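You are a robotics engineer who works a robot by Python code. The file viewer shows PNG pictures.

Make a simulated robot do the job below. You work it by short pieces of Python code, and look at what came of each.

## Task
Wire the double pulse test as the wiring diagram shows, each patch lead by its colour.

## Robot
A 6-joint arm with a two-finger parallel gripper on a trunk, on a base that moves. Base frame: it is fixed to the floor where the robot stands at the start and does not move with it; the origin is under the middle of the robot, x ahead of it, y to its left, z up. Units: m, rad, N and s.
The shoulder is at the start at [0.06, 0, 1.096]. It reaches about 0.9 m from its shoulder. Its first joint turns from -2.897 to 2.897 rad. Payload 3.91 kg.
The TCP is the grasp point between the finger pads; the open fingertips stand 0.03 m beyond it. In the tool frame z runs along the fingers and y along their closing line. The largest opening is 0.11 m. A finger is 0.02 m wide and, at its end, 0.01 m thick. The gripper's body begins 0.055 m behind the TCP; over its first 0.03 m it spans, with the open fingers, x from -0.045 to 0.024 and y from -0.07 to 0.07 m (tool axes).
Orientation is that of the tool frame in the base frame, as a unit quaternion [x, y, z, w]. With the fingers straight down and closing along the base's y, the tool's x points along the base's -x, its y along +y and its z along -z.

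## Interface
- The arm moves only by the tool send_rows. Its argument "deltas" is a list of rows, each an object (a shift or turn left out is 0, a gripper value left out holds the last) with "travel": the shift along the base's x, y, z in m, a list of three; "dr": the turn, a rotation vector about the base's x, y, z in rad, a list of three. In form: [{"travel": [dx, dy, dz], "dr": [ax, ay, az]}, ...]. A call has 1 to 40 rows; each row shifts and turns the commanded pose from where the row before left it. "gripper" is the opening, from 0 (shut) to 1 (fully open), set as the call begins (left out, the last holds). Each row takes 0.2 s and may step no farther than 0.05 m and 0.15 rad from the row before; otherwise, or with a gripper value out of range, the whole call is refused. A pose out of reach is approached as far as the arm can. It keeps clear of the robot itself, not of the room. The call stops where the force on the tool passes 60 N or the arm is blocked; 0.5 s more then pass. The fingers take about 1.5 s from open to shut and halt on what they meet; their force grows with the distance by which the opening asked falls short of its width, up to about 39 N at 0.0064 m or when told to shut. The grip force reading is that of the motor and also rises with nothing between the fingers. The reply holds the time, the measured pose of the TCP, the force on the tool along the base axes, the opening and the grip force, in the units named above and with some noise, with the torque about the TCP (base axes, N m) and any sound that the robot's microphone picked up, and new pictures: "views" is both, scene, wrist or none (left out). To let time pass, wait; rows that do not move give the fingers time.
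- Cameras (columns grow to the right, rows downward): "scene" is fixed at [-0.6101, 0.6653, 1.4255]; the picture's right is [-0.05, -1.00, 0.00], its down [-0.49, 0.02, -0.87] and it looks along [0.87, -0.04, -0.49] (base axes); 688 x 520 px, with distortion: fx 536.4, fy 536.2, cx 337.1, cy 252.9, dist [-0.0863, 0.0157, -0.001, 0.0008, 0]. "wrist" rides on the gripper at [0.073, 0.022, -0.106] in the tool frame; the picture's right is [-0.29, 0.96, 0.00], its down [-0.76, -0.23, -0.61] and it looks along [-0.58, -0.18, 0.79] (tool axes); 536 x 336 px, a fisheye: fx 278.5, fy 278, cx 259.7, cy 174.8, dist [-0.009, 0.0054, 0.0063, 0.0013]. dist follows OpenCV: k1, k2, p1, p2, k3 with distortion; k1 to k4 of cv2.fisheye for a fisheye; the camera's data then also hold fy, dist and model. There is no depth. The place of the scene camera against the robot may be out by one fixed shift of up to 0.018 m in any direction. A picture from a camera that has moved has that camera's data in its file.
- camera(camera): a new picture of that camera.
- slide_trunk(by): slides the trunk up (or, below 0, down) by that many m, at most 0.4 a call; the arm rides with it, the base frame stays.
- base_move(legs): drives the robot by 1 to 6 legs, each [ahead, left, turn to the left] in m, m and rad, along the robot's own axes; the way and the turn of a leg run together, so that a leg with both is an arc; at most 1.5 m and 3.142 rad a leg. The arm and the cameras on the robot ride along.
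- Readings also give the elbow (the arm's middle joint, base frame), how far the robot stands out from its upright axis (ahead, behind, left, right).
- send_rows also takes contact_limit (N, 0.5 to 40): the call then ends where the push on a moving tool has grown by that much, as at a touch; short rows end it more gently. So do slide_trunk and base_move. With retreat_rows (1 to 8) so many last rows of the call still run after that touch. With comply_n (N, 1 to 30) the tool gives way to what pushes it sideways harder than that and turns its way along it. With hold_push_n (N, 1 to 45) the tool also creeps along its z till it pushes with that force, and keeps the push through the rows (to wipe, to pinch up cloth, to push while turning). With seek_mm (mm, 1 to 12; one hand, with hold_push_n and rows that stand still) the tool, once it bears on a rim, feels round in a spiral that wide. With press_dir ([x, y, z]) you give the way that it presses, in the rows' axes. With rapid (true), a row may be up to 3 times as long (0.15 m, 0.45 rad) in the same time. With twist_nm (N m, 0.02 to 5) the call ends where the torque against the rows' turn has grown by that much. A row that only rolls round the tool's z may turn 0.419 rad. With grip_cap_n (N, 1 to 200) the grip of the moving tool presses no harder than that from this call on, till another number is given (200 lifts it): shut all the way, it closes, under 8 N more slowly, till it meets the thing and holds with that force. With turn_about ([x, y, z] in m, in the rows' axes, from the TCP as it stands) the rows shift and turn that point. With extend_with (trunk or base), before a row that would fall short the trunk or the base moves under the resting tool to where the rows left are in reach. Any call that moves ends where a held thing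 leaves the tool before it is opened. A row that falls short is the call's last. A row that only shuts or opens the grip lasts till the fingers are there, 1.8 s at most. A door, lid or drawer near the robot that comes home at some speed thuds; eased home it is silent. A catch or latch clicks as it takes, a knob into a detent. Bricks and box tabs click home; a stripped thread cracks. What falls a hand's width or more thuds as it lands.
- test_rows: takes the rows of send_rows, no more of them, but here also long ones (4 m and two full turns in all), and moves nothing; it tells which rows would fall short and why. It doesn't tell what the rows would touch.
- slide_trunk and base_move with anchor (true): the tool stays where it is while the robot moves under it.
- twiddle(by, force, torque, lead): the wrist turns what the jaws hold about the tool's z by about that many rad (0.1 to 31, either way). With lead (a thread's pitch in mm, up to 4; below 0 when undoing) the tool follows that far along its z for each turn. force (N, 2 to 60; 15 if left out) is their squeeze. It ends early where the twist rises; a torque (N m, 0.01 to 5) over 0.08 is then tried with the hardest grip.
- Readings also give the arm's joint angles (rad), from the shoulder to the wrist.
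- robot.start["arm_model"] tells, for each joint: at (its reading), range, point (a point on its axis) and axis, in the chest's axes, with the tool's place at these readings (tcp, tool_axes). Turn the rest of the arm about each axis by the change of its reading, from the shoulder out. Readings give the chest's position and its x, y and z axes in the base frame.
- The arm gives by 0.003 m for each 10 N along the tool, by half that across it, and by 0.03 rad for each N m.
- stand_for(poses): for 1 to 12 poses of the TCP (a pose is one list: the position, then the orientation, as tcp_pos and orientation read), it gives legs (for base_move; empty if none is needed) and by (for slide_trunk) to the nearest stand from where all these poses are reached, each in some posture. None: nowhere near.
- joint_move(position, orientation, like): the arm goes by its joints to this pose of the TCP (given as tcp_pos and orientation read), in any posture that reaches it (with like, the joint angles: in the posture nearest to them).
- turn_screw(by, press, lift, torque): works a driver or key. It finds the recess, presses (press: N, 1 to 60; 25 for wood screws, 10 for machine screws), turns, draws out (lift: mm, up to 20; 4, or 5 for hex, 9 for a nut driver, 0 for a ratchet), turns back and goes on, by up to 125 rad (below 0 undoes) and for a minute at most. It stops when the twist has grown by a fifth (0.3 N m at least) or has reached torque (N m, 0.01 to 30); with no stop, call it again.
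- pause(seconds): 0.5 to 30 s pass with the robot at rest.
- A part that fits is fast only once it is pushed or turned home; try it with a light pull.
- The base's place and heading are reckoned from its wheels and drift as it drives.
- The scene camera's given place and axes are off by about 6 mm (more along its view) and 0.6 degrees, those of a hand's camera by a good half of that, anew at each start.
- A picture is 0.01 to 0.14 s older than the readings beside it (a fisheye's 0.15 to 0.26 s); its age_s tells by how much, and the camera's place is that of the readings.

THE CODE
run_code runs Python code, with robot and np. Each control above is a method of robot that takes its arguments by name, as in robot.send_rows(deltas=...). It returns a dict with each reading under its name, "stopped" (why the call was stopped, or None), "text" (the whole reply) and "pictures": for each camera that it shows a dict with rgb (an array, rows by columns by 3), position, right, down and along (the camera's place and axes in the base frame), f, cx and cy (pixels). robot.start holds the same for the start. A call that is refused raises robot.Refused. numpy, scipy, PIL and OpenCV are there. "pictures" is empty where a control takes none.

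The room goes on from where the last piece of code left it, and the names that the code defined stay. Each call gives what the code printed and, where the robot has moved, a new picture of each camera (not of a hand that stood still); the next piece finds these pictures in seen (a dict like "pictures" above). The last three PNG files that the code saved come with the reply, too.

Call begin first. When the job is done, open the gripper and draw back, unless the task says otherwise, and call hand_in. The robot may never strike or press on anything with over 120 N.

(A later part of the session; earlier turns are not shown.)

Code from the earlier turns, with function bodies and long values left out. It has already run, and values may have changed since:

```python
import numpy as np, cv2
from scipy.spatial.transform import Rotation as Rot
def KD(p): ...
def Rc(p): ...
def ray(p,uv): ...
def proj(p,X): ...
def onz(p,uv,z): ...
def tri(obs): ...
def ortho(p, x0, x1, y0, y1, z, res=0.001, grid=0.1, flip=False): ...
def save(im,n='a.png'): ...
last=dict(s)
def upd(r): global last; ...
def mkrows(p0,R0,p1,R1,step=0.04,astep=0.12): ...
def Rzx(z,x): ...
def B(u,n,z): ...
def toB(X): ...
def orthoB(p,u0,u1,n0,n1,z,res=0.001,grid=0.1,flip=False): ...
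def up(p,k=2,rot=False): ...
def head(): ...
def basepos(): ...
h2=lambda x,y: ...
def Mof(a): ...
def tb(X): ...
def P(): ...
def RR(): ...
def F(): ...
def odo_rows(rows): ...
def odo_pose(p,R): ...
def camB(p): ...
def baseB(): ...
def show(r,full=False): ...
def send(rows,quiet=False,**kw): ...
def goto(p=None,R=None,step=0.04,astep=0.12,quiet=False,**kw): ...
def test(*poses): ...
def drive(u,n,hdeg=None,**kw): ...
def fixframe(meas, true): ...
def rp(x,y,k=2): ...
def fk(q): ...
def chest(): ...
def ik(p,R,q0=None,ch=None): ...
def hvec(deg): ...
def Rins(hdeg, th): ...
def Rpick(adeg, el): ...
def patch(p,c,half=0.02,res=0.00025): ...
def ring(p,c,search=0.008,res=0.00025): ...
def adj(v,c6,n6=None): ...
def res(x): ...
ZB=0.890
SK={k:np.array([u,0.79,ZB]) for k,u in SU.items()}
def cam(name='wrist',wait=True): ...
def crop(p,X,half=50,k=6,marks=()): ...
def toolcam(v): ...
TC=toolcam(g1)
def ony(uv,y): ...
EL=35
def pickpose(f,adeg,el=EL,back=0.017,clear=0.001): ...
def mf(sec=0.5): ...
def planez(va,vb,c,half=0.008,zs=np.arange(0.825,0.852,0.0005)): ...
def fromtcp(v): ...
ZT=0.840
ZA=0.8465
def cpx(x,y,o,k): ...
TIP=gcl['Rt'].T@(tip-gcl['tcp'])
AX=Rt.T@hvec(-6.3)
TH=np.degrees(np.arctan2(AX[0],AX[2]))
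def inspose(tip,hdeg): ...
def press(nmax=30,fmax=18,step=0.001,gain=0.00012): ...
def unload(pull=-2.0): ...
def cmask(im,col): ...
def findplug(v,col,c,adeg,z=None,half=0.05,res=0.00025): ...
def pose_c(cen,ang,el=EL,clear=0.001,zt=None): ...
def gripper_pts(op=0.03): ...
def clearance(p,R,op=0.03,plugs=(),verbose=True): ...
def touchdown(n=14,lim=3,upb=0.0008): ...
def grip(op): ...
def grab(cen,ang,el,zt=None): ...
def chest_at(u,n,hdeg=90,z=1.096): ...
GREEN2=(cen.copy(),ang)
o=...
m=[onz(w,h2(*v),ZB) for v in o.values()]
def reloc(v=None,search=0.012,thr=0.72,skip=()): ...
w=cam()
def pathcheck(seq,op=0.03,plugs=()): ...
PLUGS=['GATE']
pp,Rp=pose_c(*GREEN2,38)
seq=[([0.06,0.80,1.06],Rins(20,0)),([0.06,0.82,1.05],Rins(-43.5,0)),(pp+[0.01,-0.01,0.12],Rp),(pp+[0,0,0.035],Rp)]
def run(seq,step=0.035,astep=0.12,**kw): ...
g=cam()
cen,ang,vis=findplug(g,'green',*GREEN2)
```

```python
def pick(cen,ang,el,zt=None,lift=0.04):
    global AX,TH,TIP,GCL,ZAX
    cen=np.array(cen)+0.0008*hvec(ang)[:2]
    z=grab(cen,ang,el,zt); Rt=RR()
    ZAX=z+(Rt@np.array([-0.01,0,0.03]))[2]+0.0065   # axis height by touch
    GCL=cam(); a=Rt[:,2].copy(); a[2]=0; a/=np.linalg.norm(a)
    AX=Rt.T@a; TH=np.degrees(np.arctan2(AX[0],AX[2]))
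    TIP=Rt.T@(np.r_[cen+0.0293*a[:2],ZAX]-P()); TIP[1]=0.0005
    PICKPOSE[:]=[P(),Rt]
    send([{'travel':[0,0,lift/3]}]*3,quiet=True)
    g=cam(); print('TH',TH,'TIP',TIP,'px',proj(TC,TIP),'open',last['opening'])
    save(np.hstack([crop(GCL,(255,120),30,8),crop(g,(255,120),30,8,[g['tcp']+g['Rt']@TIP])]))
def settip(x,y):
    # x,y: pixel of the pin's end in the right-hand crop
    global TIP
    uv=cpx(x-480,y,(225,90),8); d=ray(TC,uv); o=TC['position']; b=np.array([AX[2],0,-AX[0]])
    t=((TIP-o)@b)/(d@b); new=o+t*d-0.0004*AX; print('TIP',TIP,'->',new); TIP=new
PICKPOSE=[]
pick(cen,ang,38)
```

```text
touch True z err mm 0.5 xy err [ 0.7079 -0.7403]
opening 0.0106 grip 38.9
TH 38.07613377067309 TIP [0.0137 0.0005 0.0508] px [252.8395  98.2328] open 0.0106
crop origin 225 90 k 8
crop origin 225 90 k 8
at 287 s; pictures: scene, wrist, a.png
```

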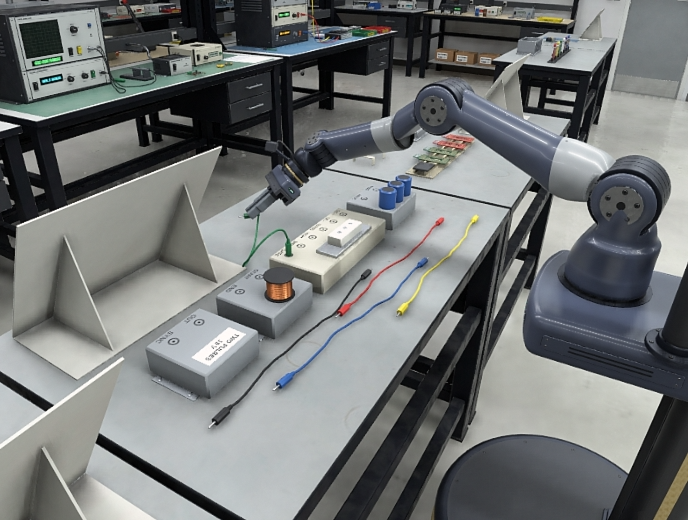

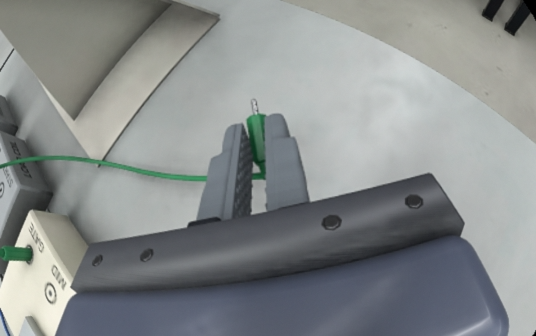

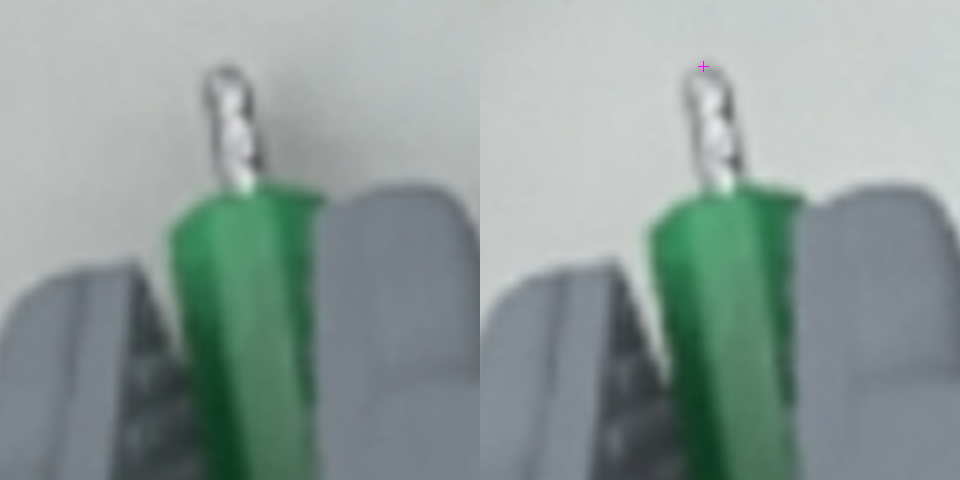

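```python
settip(704,64)
seq=[(P()+[0,-0.02,0.07],RR()),([0.03,0.86,1.03],Rins(-43.2,0)),([0.0,0.85,1.04],Rins(20,0)),([-0.02,0.85,1.04],Rins(80,10)),inspose([-0.1,0.86,0.985],80),inspose([-0.30,0.86,0.975],80)]
pathcheck(seq+[inspose([-0.368,0.85,0.94],80),inspose(SK['OUT']+[0,0,0.02],80),inspose(SK['OUT']-[0,0,0.014],80)],0.012,PLUGS)
run(seq[:5],step=0.025,astep=0.1)
sc=cam('scene'); save(crop(sc,(260,230),110,4))
```

```text
TIP [0.0137 0.0005 0.0508] -> [0.0135 0.0006 0.0506]
to [0.037 0.946 0.977] q [0.15 1.23 0.   0.69 0.99 0.89 1.64] err 0.000 minclear 47 min|j6| 0.88
to [0.03 0.86 1.03] q [-0.04  1.15  0.    0.44 -0.    1.55  2.37] err 0.000 minclear 60 min|j6| 0.92
to [0.   0.85 1.04] q [-0.09  1.11  0.    0.49 -0.    1.54  1.31] err 0.000 minclear 38 min|j6| 1.54
to [-0.02  0.85  1.04] q [-0.14  0.99  0.    0.73 -0.06  1.25  0.32] err 0.000 minclear 44 min|j6| 1.25
to [-0.103  0.84   1.033] q [-0.34  0.83  0.    1.17 -0.56  0.61  0.89] err 0.000 minclear 49 min|j6| 0.61
to [-0.303  0.84   1.023] q [-0.64  1.12  0.    0.66 -0.58  0.96  1.06] err 0.000 minclear 57 min|j6| 0.65
to [-0.371  0.83   0.988] q [-0.73  1.3   0.    0.4  -0.59  1.07  1.1 ] err 0.000 minclear 57 min|j6| 0.97
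to [-0.371  0.77   0.958] q [-0.8   1.18  0.    0.75 -0.69  0.93  1.32] err 0.000 minclear 38 min|j6| 0.93
to [-0.371  0.77   0.924] q [-0.8   1.23  0.    0.75 -0.72  0.89  1.36] err 0.000 minclear 4 min|j6| 0.89
crop origin 150 120 k 4
at 298 s; pictures: scene, wrist, a.png
```

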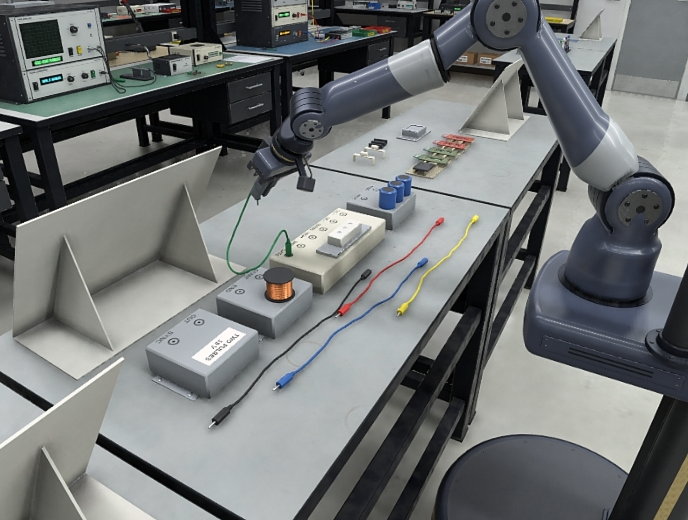

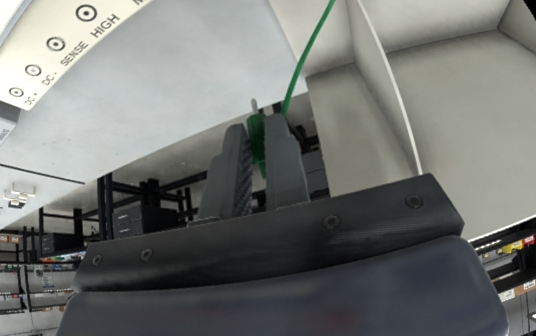

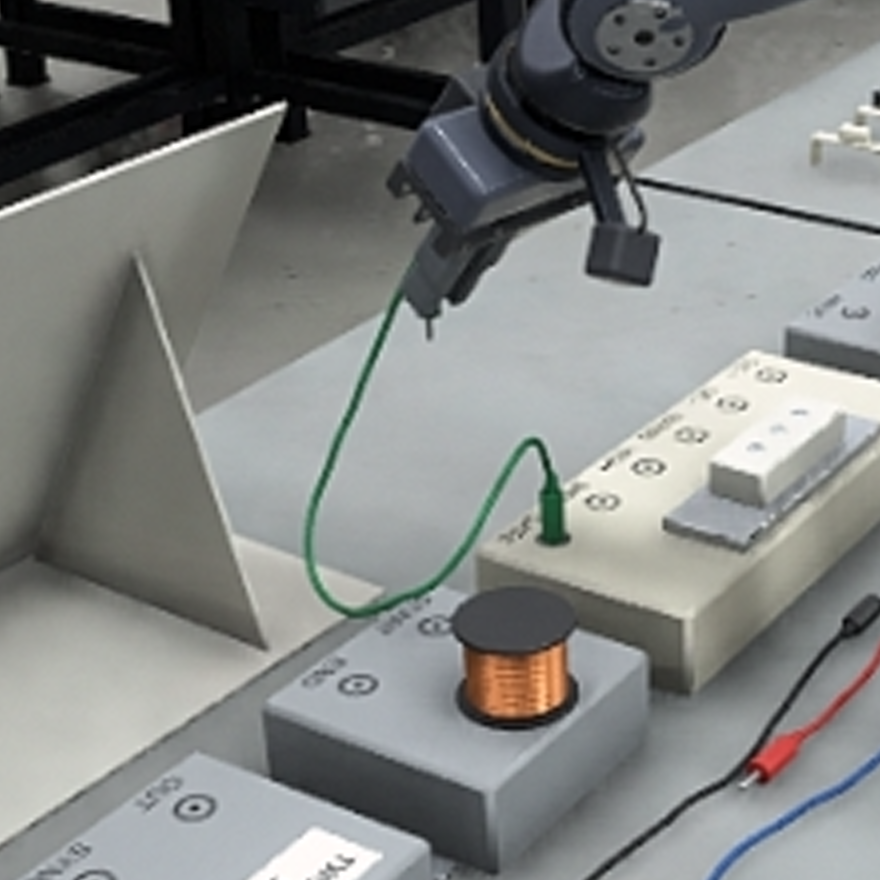

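```python
seq=[inspose([-0.2,0.865,0.96],80),inspose([-0.28,0.865,0.915],80),inspose([-0.33,0.86,0.905],80),inspose([-0.36,0.83,0.905],80),inspose(SK['OUT']+[0,0,0.015],80)]
pathcheck(seq,0.012,PLUGS)
run(seq,step=0.015,astep=0.1)
sc=cam('scene'); g=cam(); save(np.hstack([crop(sc,(230,280),90,3),crop(g,(255,100),45,6)]))
print(ring(g,SK['OUT']),g['tcp']+g['Rt']@TIP)
```

```text
to [-0.203  0.845  1.008] q [-0.5   0.98  0.    0.97 -0.61  0.74  1.04] err 0.000 minclear 49 min|j6| 0.63
to [-0.283  0.845  0.963] q [-0.61  1.17  0.    0.75 -0.63  0.83  1.13] err 0.000 minclear 43 min|j6| 0.75
to [-0.333  0.84   0.953] q [-0.68  1.27  0.    0.57 -0.62  0.93  1.14] err 0.000 minclear 43 min|j6| 0.84
to [-0.363  0.81   0.953] q [-0.74  1.26  0.    0.59 -0.64  0.95  1.21] err 0.000 minclear 33 min|j6| 0.93
to [-0.371  0.77   0.953] q [-0.79  1.18  0.    0.75 -0.69  0.92  1.32] err 0.000 minclear 33 min|j6| 0.92
crop origin 140 190 k 3
crop origin 210 55 k 6
(array([-0.3687,  0.7921,  0.89  ]), 0.9405581951141357) [-0.3685  0.7925  0.9058]
at 307 s; pictures: scene, wrist, a.png
```

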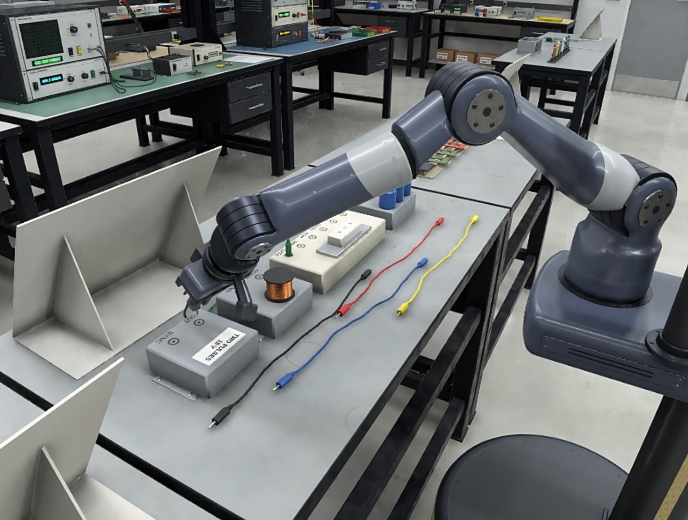

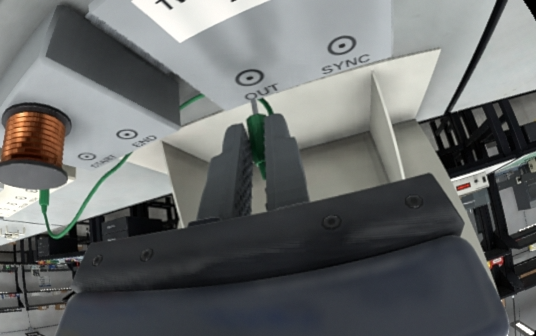

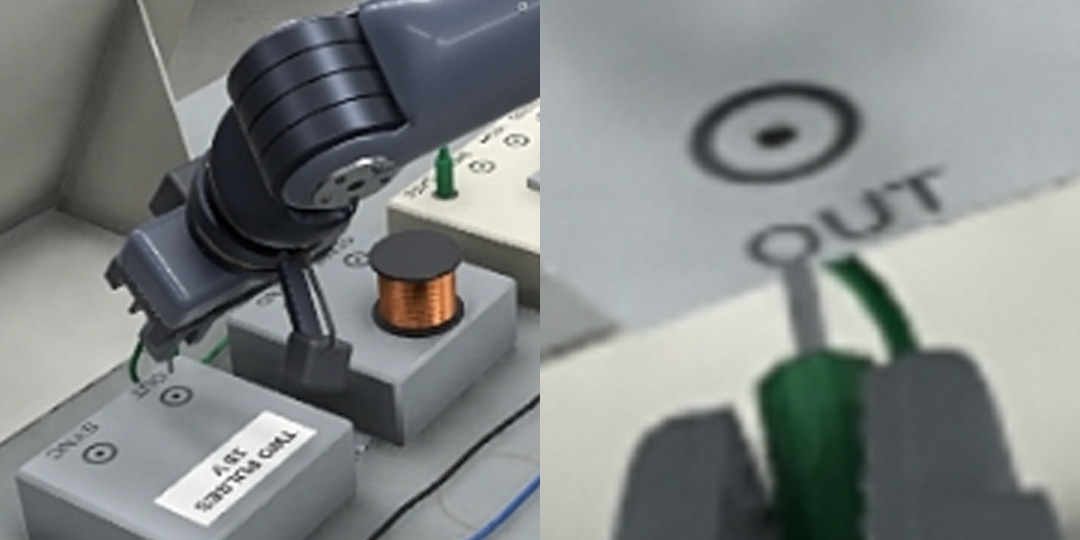

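```python
def look(k):
    g=cam(); x,scv=ring(g,SK[k]); t=g['tcp']+g['Rt']@TIP
    if x is None: print('no ring'); return g,None,t
    print('  ring-tip mm',((x-t)*1e3).round(1),'score %.2f'%scv); return g,(x if scv>0.6 else None),t
def aim(k):
    g,x,t=look(k)
    if x is None: raise RuntimeError('ring not seen')
    d=x+[0,0,0.005]-t; n=max(2,int(np.linalg.norm(d)/0.005)); send([{'travel':d/n}]*n,quiet=True)
    for i in range(2):
        g,x,t=look(k)
        if x is None: raise RuntimeError('ring not seen')
        d=(x-t)[:2]
        if np.linalg.norm(d)<0.0007: break
        send([{'travel':[d[0],d[1],0]}],quiet=True)
    r=upd(robot.send_rows(deltas=odo_rows([{'travel':[0,0,-0.001]}]*12),contact_limit=3))
    print('  stopped',bool(r['stopped']),'F',F().round(1))
    g,x,t=look(k); print('  tip z',t[2],(P()+RR()@TIP)[2]); save(crop(g,(255,103),30,8))
    return x,t
aim('OUT')
```

```text
ring-tip mm [ -0.2  -0.4 -15.8] score 0.94
  ring-tip mm [ 0.5  0.8 -4.6] score 0.88
  ring-tip mm [-0.1 -0.5 -4. ] score 0.85
  stopped True F [-0.2 -0.4  1.3]
  ring-tip mm [-0.5 -0.6 -1.2] score 0.84
  tip z 0.8912002657515248 0.8904386978047797
crop origin 225 73 k 8
at 312 s; pictures: scene, wrist, a.png
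```

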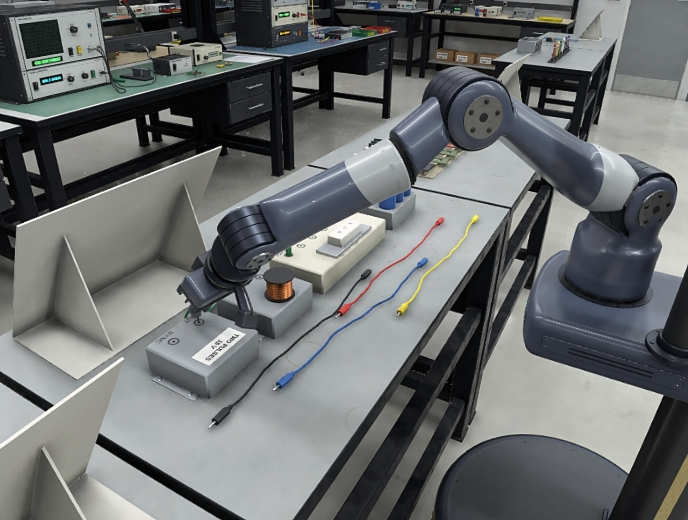

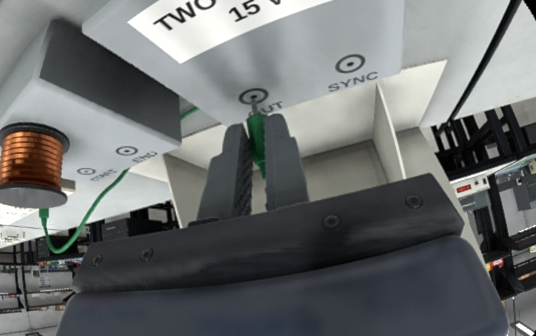

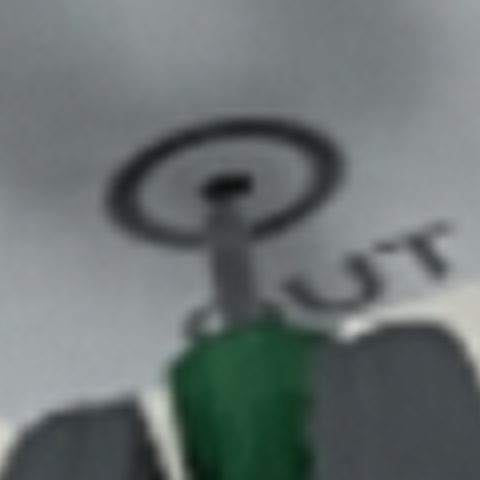

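```python
def retry(k,zs=None,scale=1.0):
    g=cam(); t=g['tcp']+g['Rt']@TIP; zs=t[2] if zs is None else zs
    x,scv=ring(g,[SK[k][0],SK[k][1],zs]); d=(x-t)*scale; print('  shift mm',(d*1e3).round(1),round(scv,2))
    send([{'travel':[0,0,0.003]},{'travel':[d[0],d[1],0]}],quiet=True)
    g=cam(); t=g['tcp']+g['Rt']@TIP; x,scv=ring(g,[SK[k][0],SK[k][1],zs]); print('  now mm',((x-t)*1e3).round(1))
    r=upd(robot.send_rows(deltas=odo_rows([{'travel':[0,0,-0.001]}]*9),contact_limit=3))
    print('  stopped',bool(r['stopped']),'F',F().round(1))
    g,x,t=look(k); print('  tip z',t[2],(P()+RR()@TIP)[2]); save(crop(g,(255,103),30,8))
retry('OUT',scale=0.85)
```

```text
shift mm [-1.  -2.1  0. ] 0.83
  now mm [-0.3 -1.6 -1.4]
  stopped True F [0.2 1.2 0.3]
  ring-tip mm [0.9 1.5 2.6] score 0.80
  tip z 0.8873542023295944 0.8859803160309806
crop origin 225 73 k 8
at 316 s; pictures: scene, wrist, a.png
```

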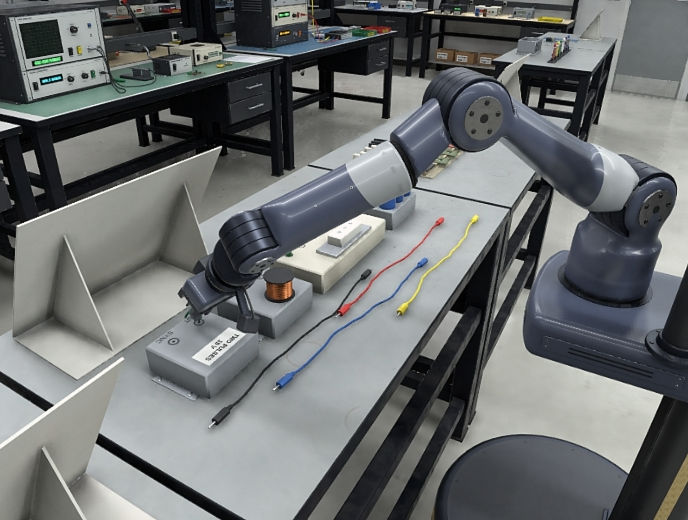

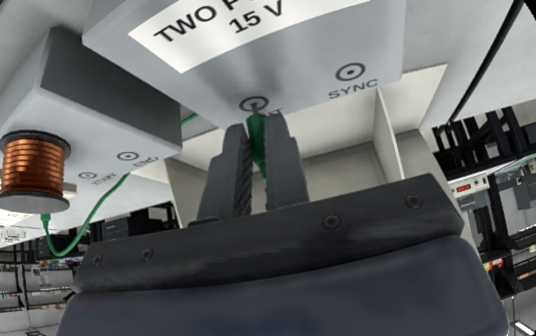

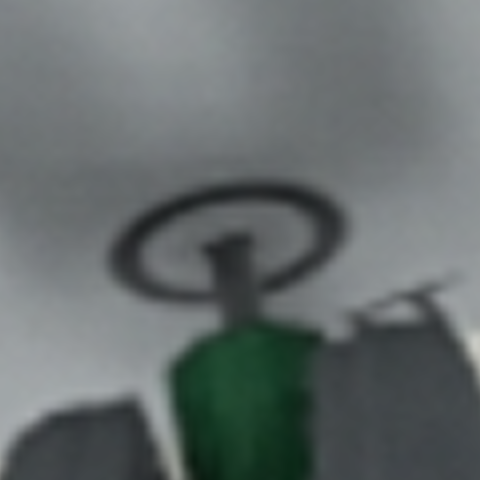

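```python
def heard(r): return [l for l in r['text'].split('\n') if l.startswith('heard')]
def tipz(): return (P()+RR()@TIP)[2]
def seat(fmax=17,nmax=30):
    log=[];snap=False
    for i in range(nmax):
        f_=mf(); hh=heard(last); log.append('%.1f/%.0f'%(tipz()*1e3,f_[2]))
        if hh: log.append(str(hh)); snap=True
        if f_[2]>fmax: break
        lat=np.where(np.abs(f_[:2])>1.0,f_[:2]*0.00012,0)
        r=send([{'travel':[lat[0],lat[1],-0.0012]}],quiet=True); hh=heard(r)
        if hh: log.append(str(hh)); snap=True
    print(' '.join(log),'F',f_.round(1),'open',last['opening'])
    g=cam(); save(crop(g,(255,112),30,8)); return snap
def unload(pull=-2.0):
    f_=mf(); send([{'travel':[0,0,max(0,f_[2])*0.0004]}],quiet=True); log=[]
    for i in range(12):
        f_=mf(); log.append('%.1f/%.1f'%(tipz()*1e3,f_[2]))
        if f_[2]<pull: break
        lat=np.where(np.abs(f_[:2])>1.0,f_[:2]*0.00012,0)
        send([{'travel':[lat[0],lat[1],0.0008]}],quiet=True)
    send([{'travel':[0,0,-0.0025]}],quiet=True); f_=mf(); print(' pull',' '.join(log),'back %.1f'%(tipz()*1e3),f_.round(1))
if seat(): unload()
```

```text
886.0/1 885.9/3 885.9/3 885.5/4 883.6/2 883.5/4 881.6/5 881.5/5 882.1/8 881.2/10 880.9/11 881.7/11 ['heard: snap'] 878.0/9 876.5/9 876.5/10 876.4/12 876.3/16 876.4/17 876.4/18 F [ 0.8  0.4 18.3] open 0.0106
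crop origin 225 82 k 8
 pull 876.5/6.1 876.5/6.1 876.5/4.2 876.5/2.9 876.5/3.1 876.5/1.0 876.4/-1.9 876.5/-4.5 back 876.5 [ 0.9 -1.   1.6]
at 342 s; pictures: scene, wrist, a.png
```

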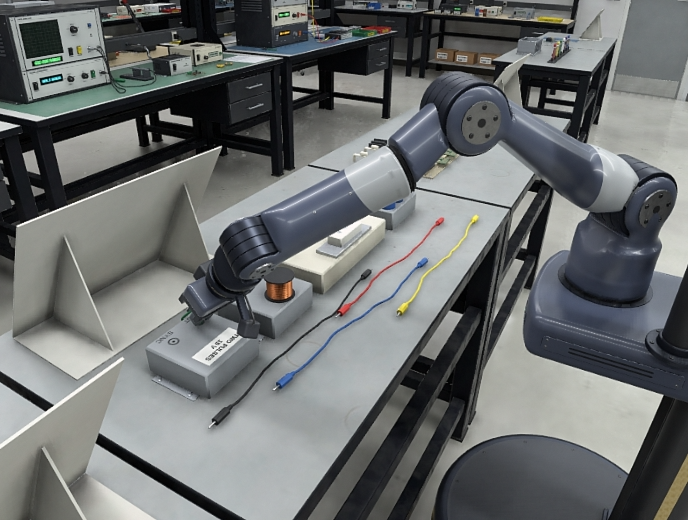

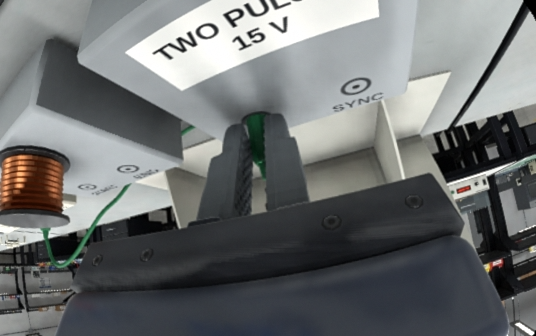

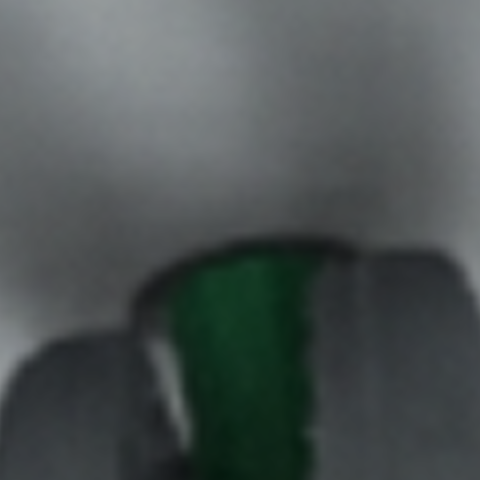

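```python
def release(op=0.23,back=0.06):
    grip(op); goto(P()-back*RR()[:,2],step=0.015,quiet=True)
release(); PLUGS.append('OUT')
run([([-0.33,0.68,1.08],Rins(90,10)),([-0.22,0.62,1.12],Rins(90,-8))],gripper=1.0)
va=cam()
run([([0.15,0.62,1.12],Rins(90,-8))])
vb=cam()
save(np.hstack([ortho(va,-0.58,-0.04,0.45,0.9,ZA,0.0008,0.05),ortho(vb,-0.04,0.5,0.45,0.9,ZA,0.0008,0.05)]))
```

```text
opening 0.026 grip 0.1
at 353 s; pictures: scene, wrist, a.png
```

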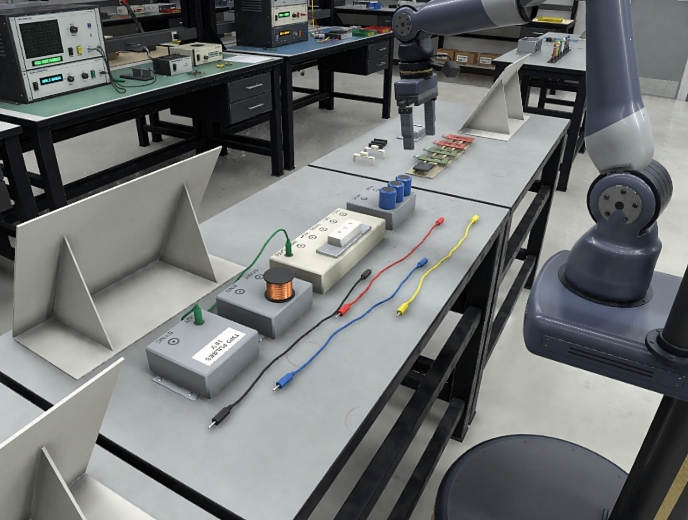

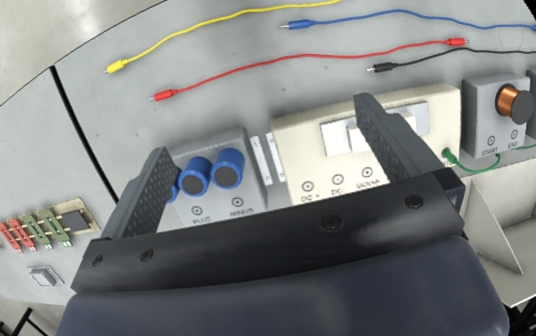

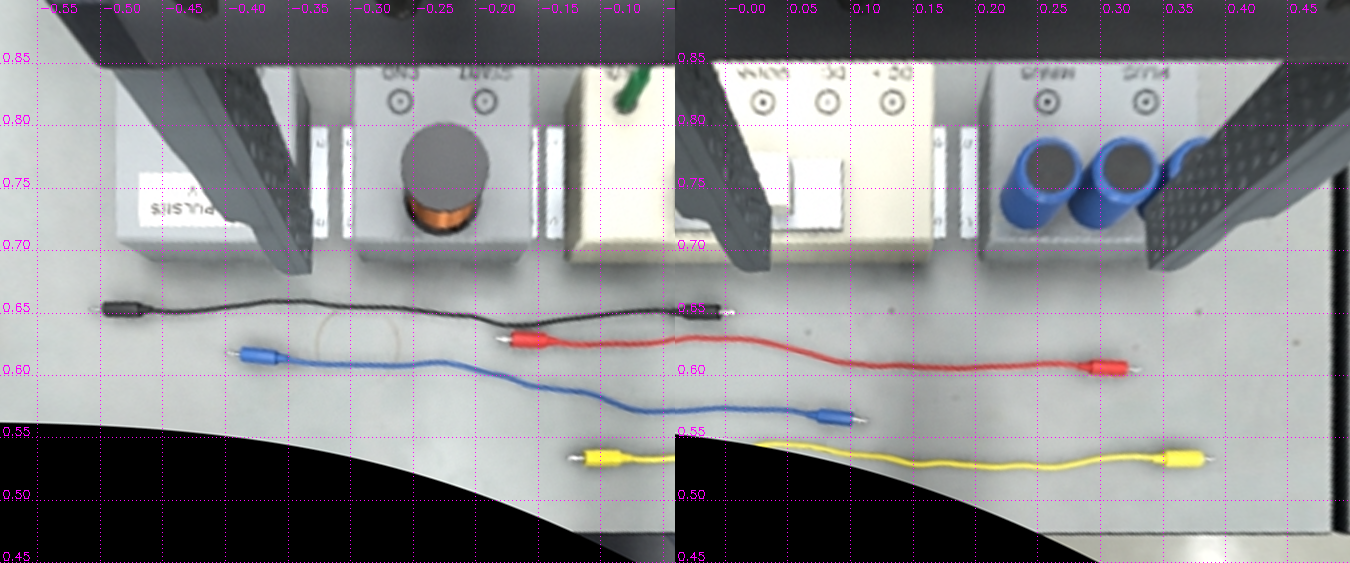

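```python
def approach(col,c,a,el=38,op=0.3,yaw=0,zt=None,hover=0.035):
    pp,Rp=pose_c(c,a+yaw,el,zt=zt); clearance(pp,Rp,plugs=PLUGS)
    zs=max(P()[2],1.05); hi=np.array([pp[0],min(pp[1],0.62),1.05])
    x=RR()[:,0]; h0=np.degrees(np.arctan2(-x[1],-x[0])); h0=(h0+90)%360-90; h1=(a+yaw+180+90)%360-90
    seq=[((P()+hi)/2*[1,1,0]+[0,0,zs],Rins((h0+h1)/2,0)),(hi,Rins(h1,0)),(pp+[0,0,0.11],Rp),(pp+[0,0,hover],Rp)]
    q=np.array(last['joint angles'])
    for p_,R_ in seq:
        q,e,_=ik(p_,R_,q)
        if e>0.01 or clearance(p_,R_,0.03,PLUGS,False)<0.015: pathcheck(seq,plugs=PLUGS); raise RuntimeError('path')
    run(seq,gripper=op)
    g=cam(); cen,ang,vis=findplug(g,col,c,a,z=None if zt is None else zt+0.0065); save(vis,'b.png'); return cen,ang
cen,ang=approach('yellow',[0.368,0.533],0)
```

```text
clear: [(26, 'body', 'table'), (59, 'neck', 'table'), (76, 'wrist', 'table'), (82, 'body', 'cap')]
yellow centre [0.3636 0.5312] ang 0.6 len 34.8 wid 13.9
at 360 s; pictures: scene, wrist, b.png
```

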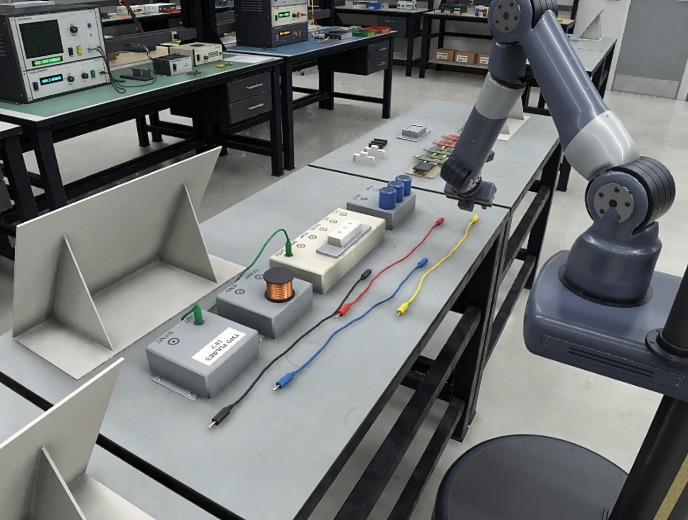

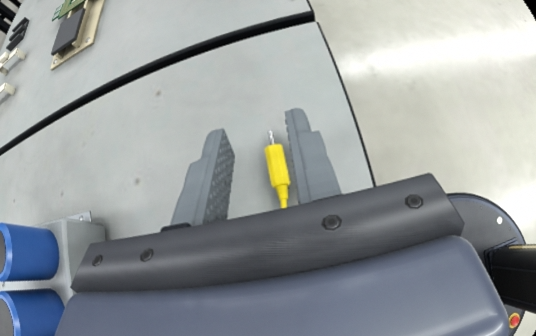

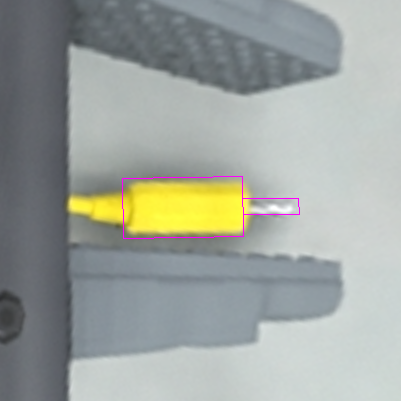

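```python
pick(cen,ang,38)
```

```text
touch True z err mm 0.5 xy err [ 1.2864 -0.7771]
opening 0.0112 grip 38.4
TH 37.84351288016659 TIP [0.0134 0.0005 0.0501] px [252.9592  99.0873] open 0.0112
crop origin 225 90 k 8
crop origin 225 90 k 8
at 368 s; pictures: scene, wrist, a.png
```

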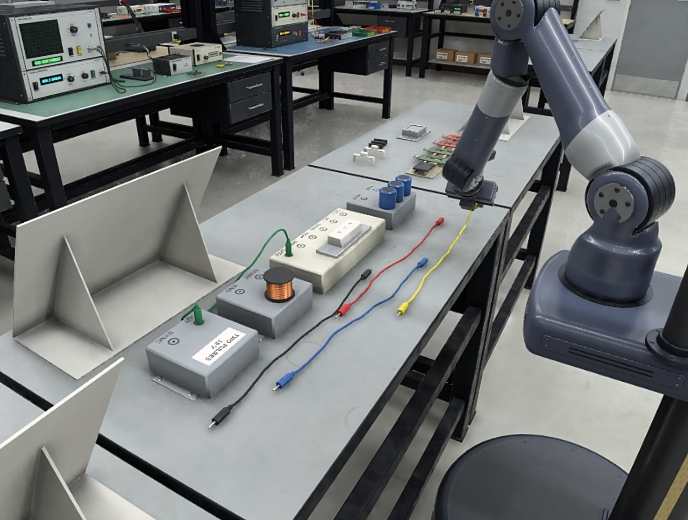

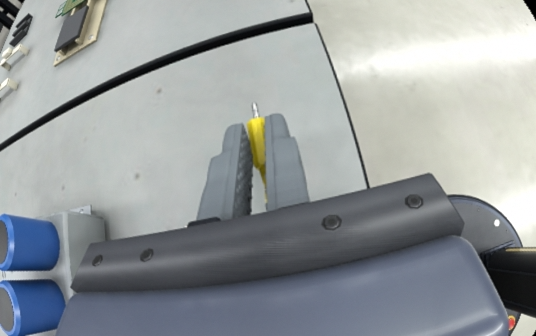

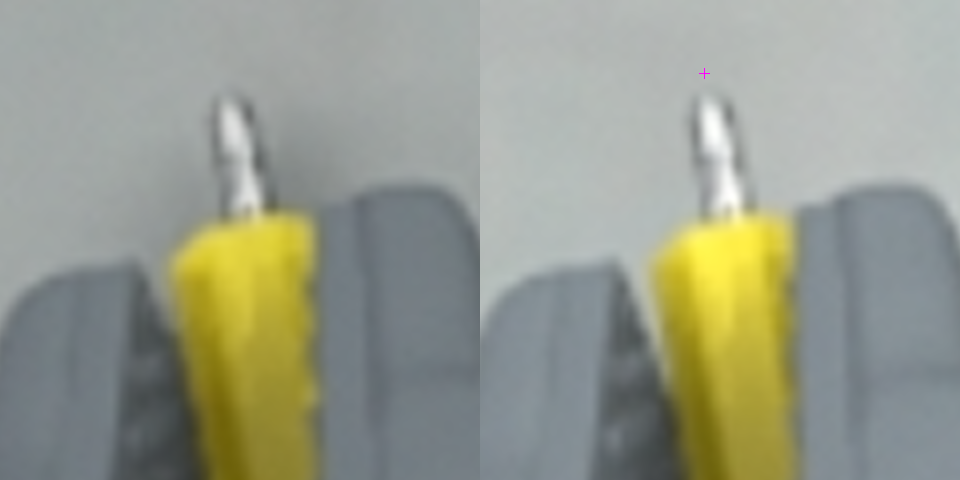

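```python
settip(708,92)
goto(PICKPOSE[0]+[0,0,0.004],PICKPOSE[1],step=0.012,quiet=True); touchdown(upb=0.0005); grip(0.28)
goto(P()+[0,0,0.02],step=0.01,quiet=True)
def pose_c(cen,ang,el=EL,clear=0.001,zt=None):
    p,R=pickpose(np.array(cen[:2])+0.015*hvec(ang)[:2],ang,el,0.0195 if el<60 else (0.021 if el<85 else 0.025),clear)
    if zt is not None: p[2]+=zt-ZT
    return p,R
g=cam(); cen,ang,vis=findplug(g,'yellow',cen,ang)
pick(cen,ang,38)
```

```text
TIP [0.0134 0.0005 0.0501] -> [0.0121 0.0005 0.0484]
opening 0.0309 grip 0.0
yellow centre [0.3639 0.5302] ang 1.2 len 34.6 wid 13.6
touch True z err mm -0.4 xy err [ 0.47   -1.1828]
opening 0.0107 grip 39.0
TH 37.52080913557934 TIP [0.0144 0.0005 0.0526] px [252.5423  96.0582] open 0.0107
crop origin 225 90 k 8
crop origin 225 90 k 8
at 381 s; pictures: scene, wrist, a.png
```

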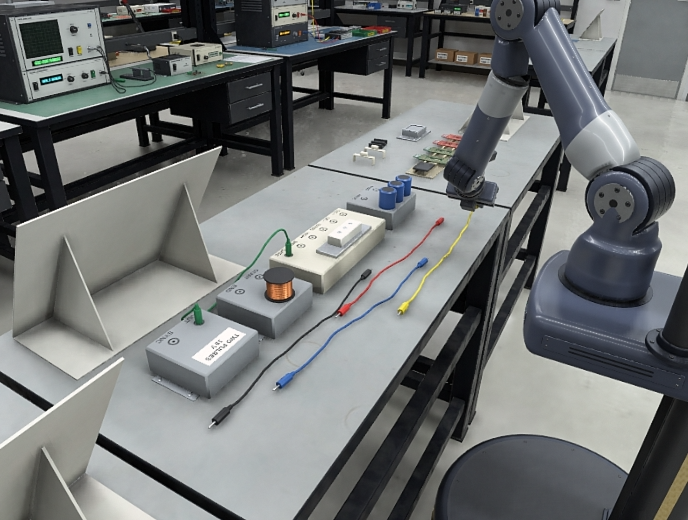

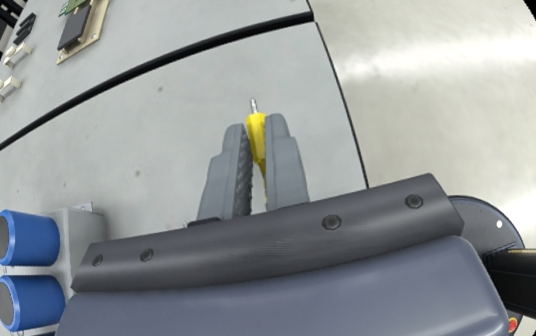

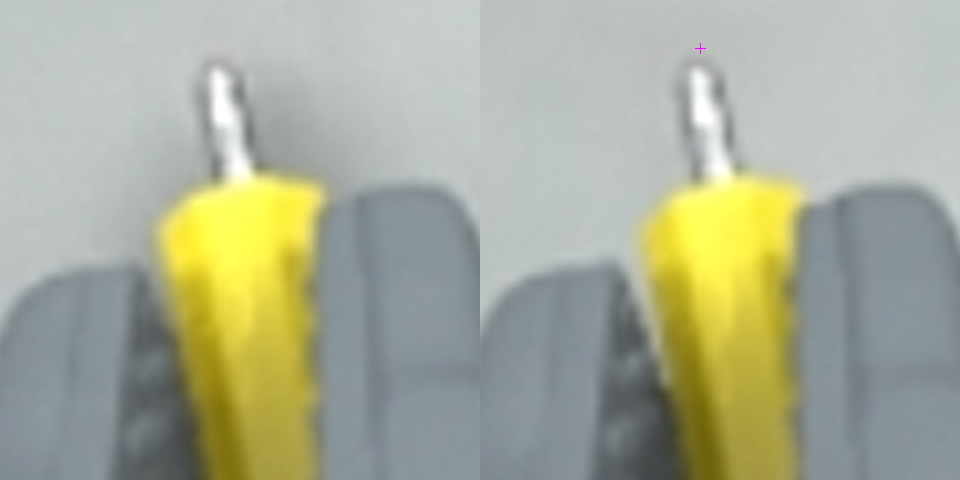

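```python
settip(696,59)
h=165
seq=[([0.27,0.54,1.0],Rpick(1,65)),([0.12,0.58,1.12],Rins(175,10)),inspose([0.0,0.69,1.06],h),inspose([-0.045,0.785,0.99],h),inspose(SK['MID']+[0,0,0.02],h)]
pathcheck(seq+[inspose(SK['MID']-[0,0,0.014],h)],0.012,PLUGS)
run(seq,step=0.025,astep=0.1)
sc=cam('scene'); save(crop(sc,(340,260),110,3),'b.png')
```

```text
TIP [0.0144 0.0005 0.0526] -> [0.0137 0.     0.0517]
to [0.27 0.54 1.  ] q [ 0.36  0.45  0.    1.87 -0.62  0.75 -1.51] err 0.000 minclear 80 min|j6| 0.68
to [0.12 0.58 1.12] q [ 0.26  0.29  0.    1.6   0.18  1.29 -1.8 ] err 0.000 minclear 143 min|j6| 0.82
to [0.02  0.685 1.109] q [ 0.19  0.52  0.    1.44  0.7   1.22 -1.76] err 0.000 minclear 154 min|j6| 1.22
to [-0.025  0.78   1.039] q [ 0.07  0.83  0.    1.15  0.72  1.13 -1.69] err 0.000 minclear 83 min|j6| 1.13
to [-0.032  0.785  0.959] q [ 0.06  0.96  0.    1.18  0.78  1.01 -1.8 ] err 0.000 minclear 28 min|j6| 1.01
to [-0.032  0.785  0.925] q [ 0.06  1.02  0.    1.18  0.81  0.97 -1.86] err 0.000 minclear 5 min|j6| 0.97
crop origin 230 150 k 3
at 391 s; pictures: scene, wrist, b.png
```

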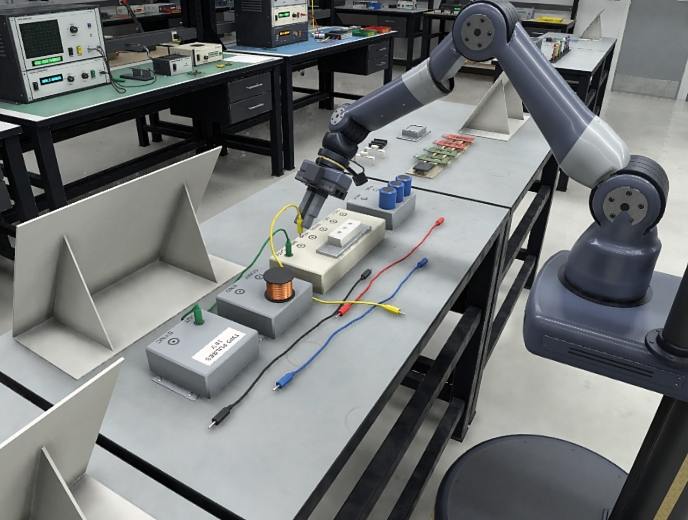

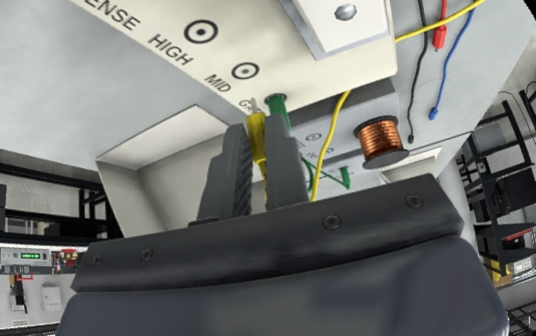

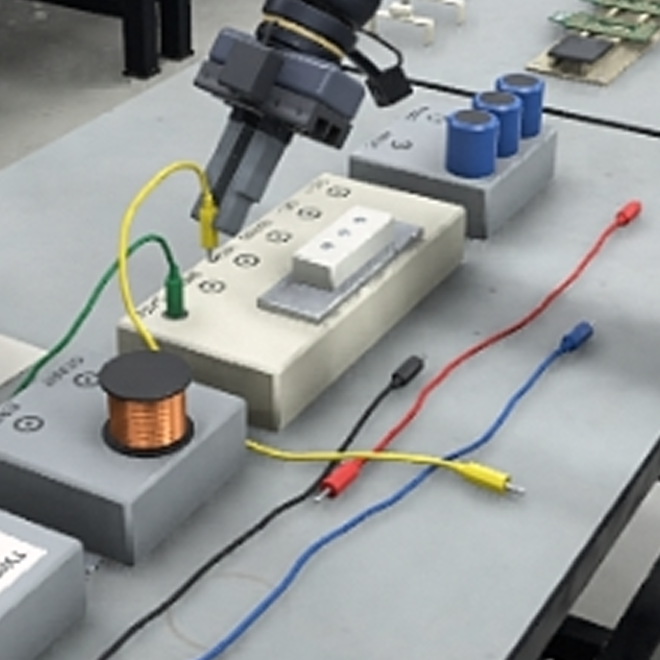

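```python
aim('MID')
```

```text
ring-tip mm [  1.    1.  -21.5] score 0.96
  ring-tip mm [ 1.2 -0.8 -3.2] score 0.89
  ring-tip mm [-0.7 -0.4 -3.5] score 0.88
  stopped True F [-1.  -0.4 -0.5]
  ring-tip mm [ 0.7 -0.4  4.5] score 0.81
  tip z 0.8855241845653747 0.8862245521459607
crop origin 225 73 k 8
at 398 s; pictures: scene, wrist, a.png
```

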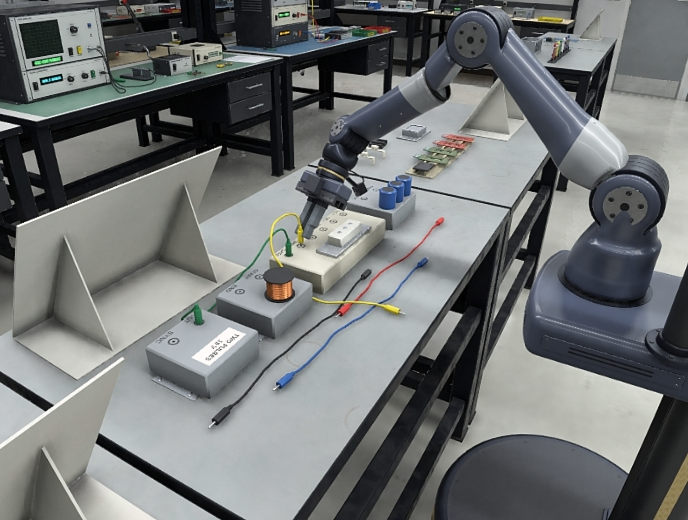

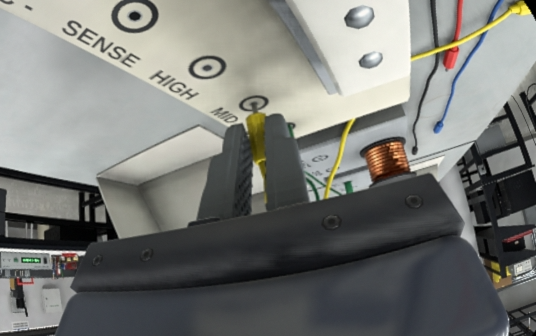

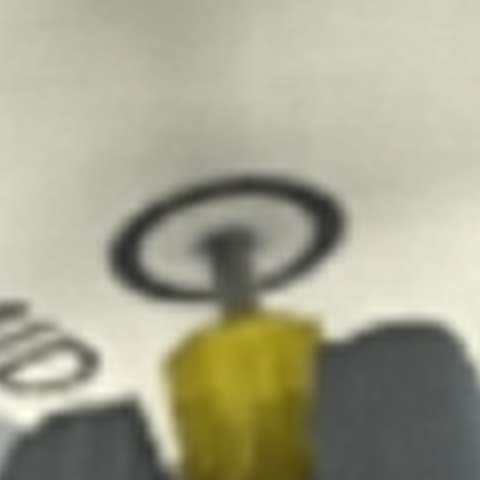

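```python
if seat():
    unload(); release(); PLUGS.append('MID')
    run([(P()+[0,0,0.07],RR()),([0.0,0.66,1.08],Rins(130,10)),([-0.1,0.56,1.06],Rins(90,-12))],gripper=1.0)
    va=cam(); save(ortho(va,-0.3,0.15,0.45,0.8,ZA,0.0006,0.05),'b.png')
```

```text
886.3/-1 886.3/2 885.9/4 884.2/3 883.2/3 882.8/4 881.7/6 881.2/7 881.1/8 881.2/10 879.7/11 877.8/8 ['heard: snap'] 876.6/9 876.2/11 876.2/12 876.3/13 876.1/17 F [-1.2 -0.2 17.3] open 0.0107
crop origin 225 82 k 8
 pull 876.1/2.4 876.0/1.8 876.0/2.4 876.1/0.3 876.5/-2.4 back 876.4 [0.4 1.  2.1]
opening 0.0258 grip 0.1
at 427 s; pictures: scene, wrist, a.png, b.png
```

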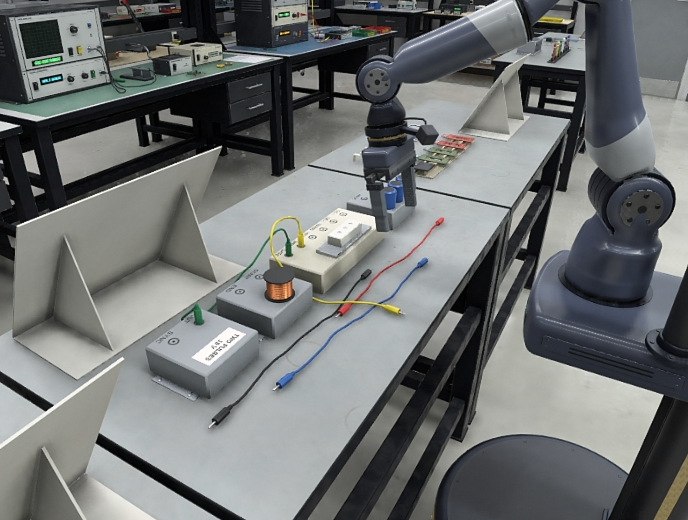

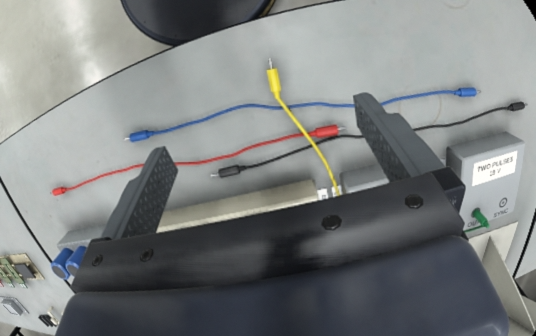

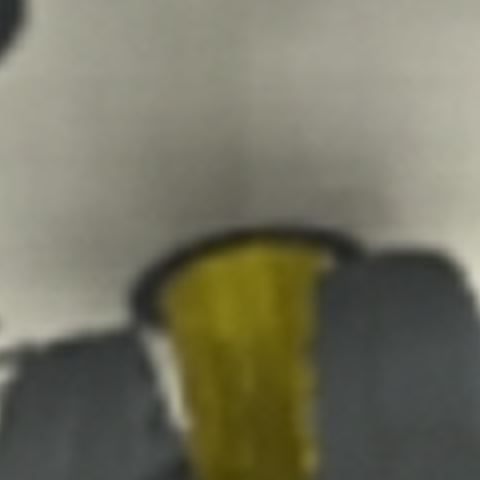

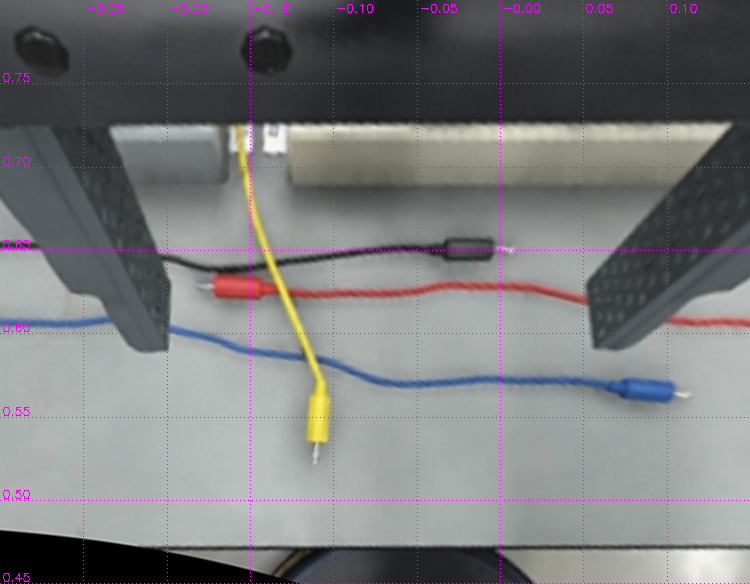

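```python
def replace(cen,ang,c2,a2,el=90,lift=0.02,via=()):
    grab(cen,ang,el)
    send([{'travel':[0,0,lift/2]}]*2,quiet=True)
    for c_,a_,l_ in via:
        p2,R2=pose_c(c_,a_,el); goto(p2+[0,0,l_],R2,step=0.02,astep=0.1,quiet=True)
    p2,R2=pose_c(c2,a2,el); clearance(p2,R2,plugs=PLUGS)
    goto(p2+[0,0,lift],R2,step=0.02,astep=0.1,quiet=True)
    goto(p2+[0,0,0.005],R2,step=0.008,quiet=True)
    print(touchdown(upb=0.0005)); grip(0.26)
    goto(P()+[0,0,0.05],step=0.02,quiet=True)
cen,ang,_=findplug(va,'yellow',[-0.11,0.549],-93)
pp,Rp=pose_c(cen,ang,90); run([(pp+[0,0,0.04],Rp)],gripper=0.28)
g=cam(); cen,ang,vis=findplug(g,'yellow',cen,ang)
replace(cen,ang,[-0.13,0.548],190)
g=cam(); cen,ang,vis=findplug(g,'yellow',[-0.13,0.548],190); save(vis,'b.png')
```

```text
yellow centre [-0.109   0.5502] ang -94.2 len 32.7 wid 13.6
yellow centre [-0.1103  0.5507] ang -94.8 len 31.6 wid 13.3
touch True z err mm -0.6 xy err [ 1.6794 -1.1427]
opening 0.0112 grip 38.6
clear: [(62, 'body', 'bridge'), (75, 'body', 'coil'), (78, 'body', 'sink'), (86, 'body', 'spool')]
(True, np.float64(0.8709))
opening 0.0287 grip 0.2
yellow centre [-0.1311  0.5473] ang -170.0 len 32.5 wid 13.9
at 445 s; pictures: scene, wrist, b.png
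```

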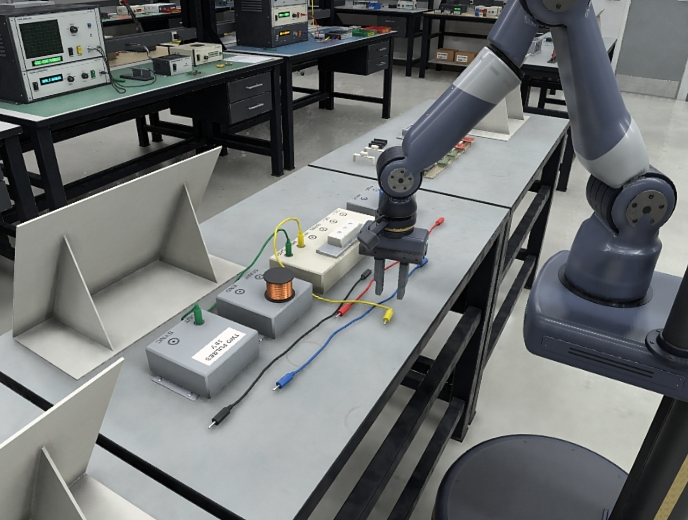

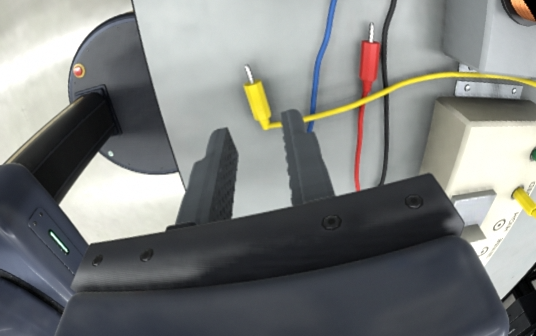

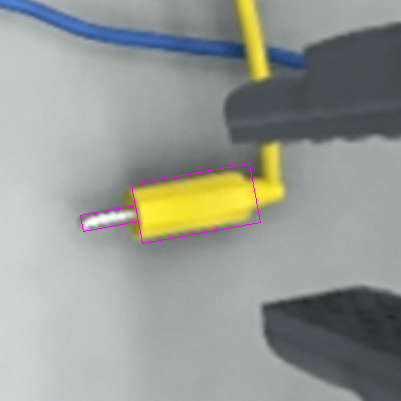

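```python
def regrasp(col,cen,ang,el=38,yaw=0):
    pp,Rp=pose_c(cen,ang+yaw,el); 
    if clearance(pp,Rp,plugs=PLUGS)<0.006: raise RuntimeError('tight')
    run([(pp+[0,0,0.07],Rp),(pp+[0,0,0.035],Rp)],gripper=0.3)
    g=cam(); c,a,vis=findplug(g,col,cen,ang); save(vis,'b.png')
    if c is None or np.linalg.norm(c-cen)>0.008 or abs((a-ang+180)%360-180)>12: raise RuntimeError('plug not as expected')
    pick(c,a+yaw,el)
regrasp('yellow',cen,ang)
```

```text
clear: [(26, 'body', 'table'), (36, 'body', 'bridge'), (51, 'body', 'sink'), (59, 'neck', 'table')]
yellow centre [-0.1312  0.5473] ang -169.6 len 34.7 wid 13.5
touch True z err mm 1.1 xy err [-0.813  -0.8255]
opening 0.011 grip 39.1
TH 38.12643114708456 TIP [0.015  0.0005 0.0518] px [252.2349  95.7411] open 0.011
crop origin 225 90 k 8
crop origin 225 90 k 8
at 457 s; pictures: scene, wrist, b.png, a.png
```

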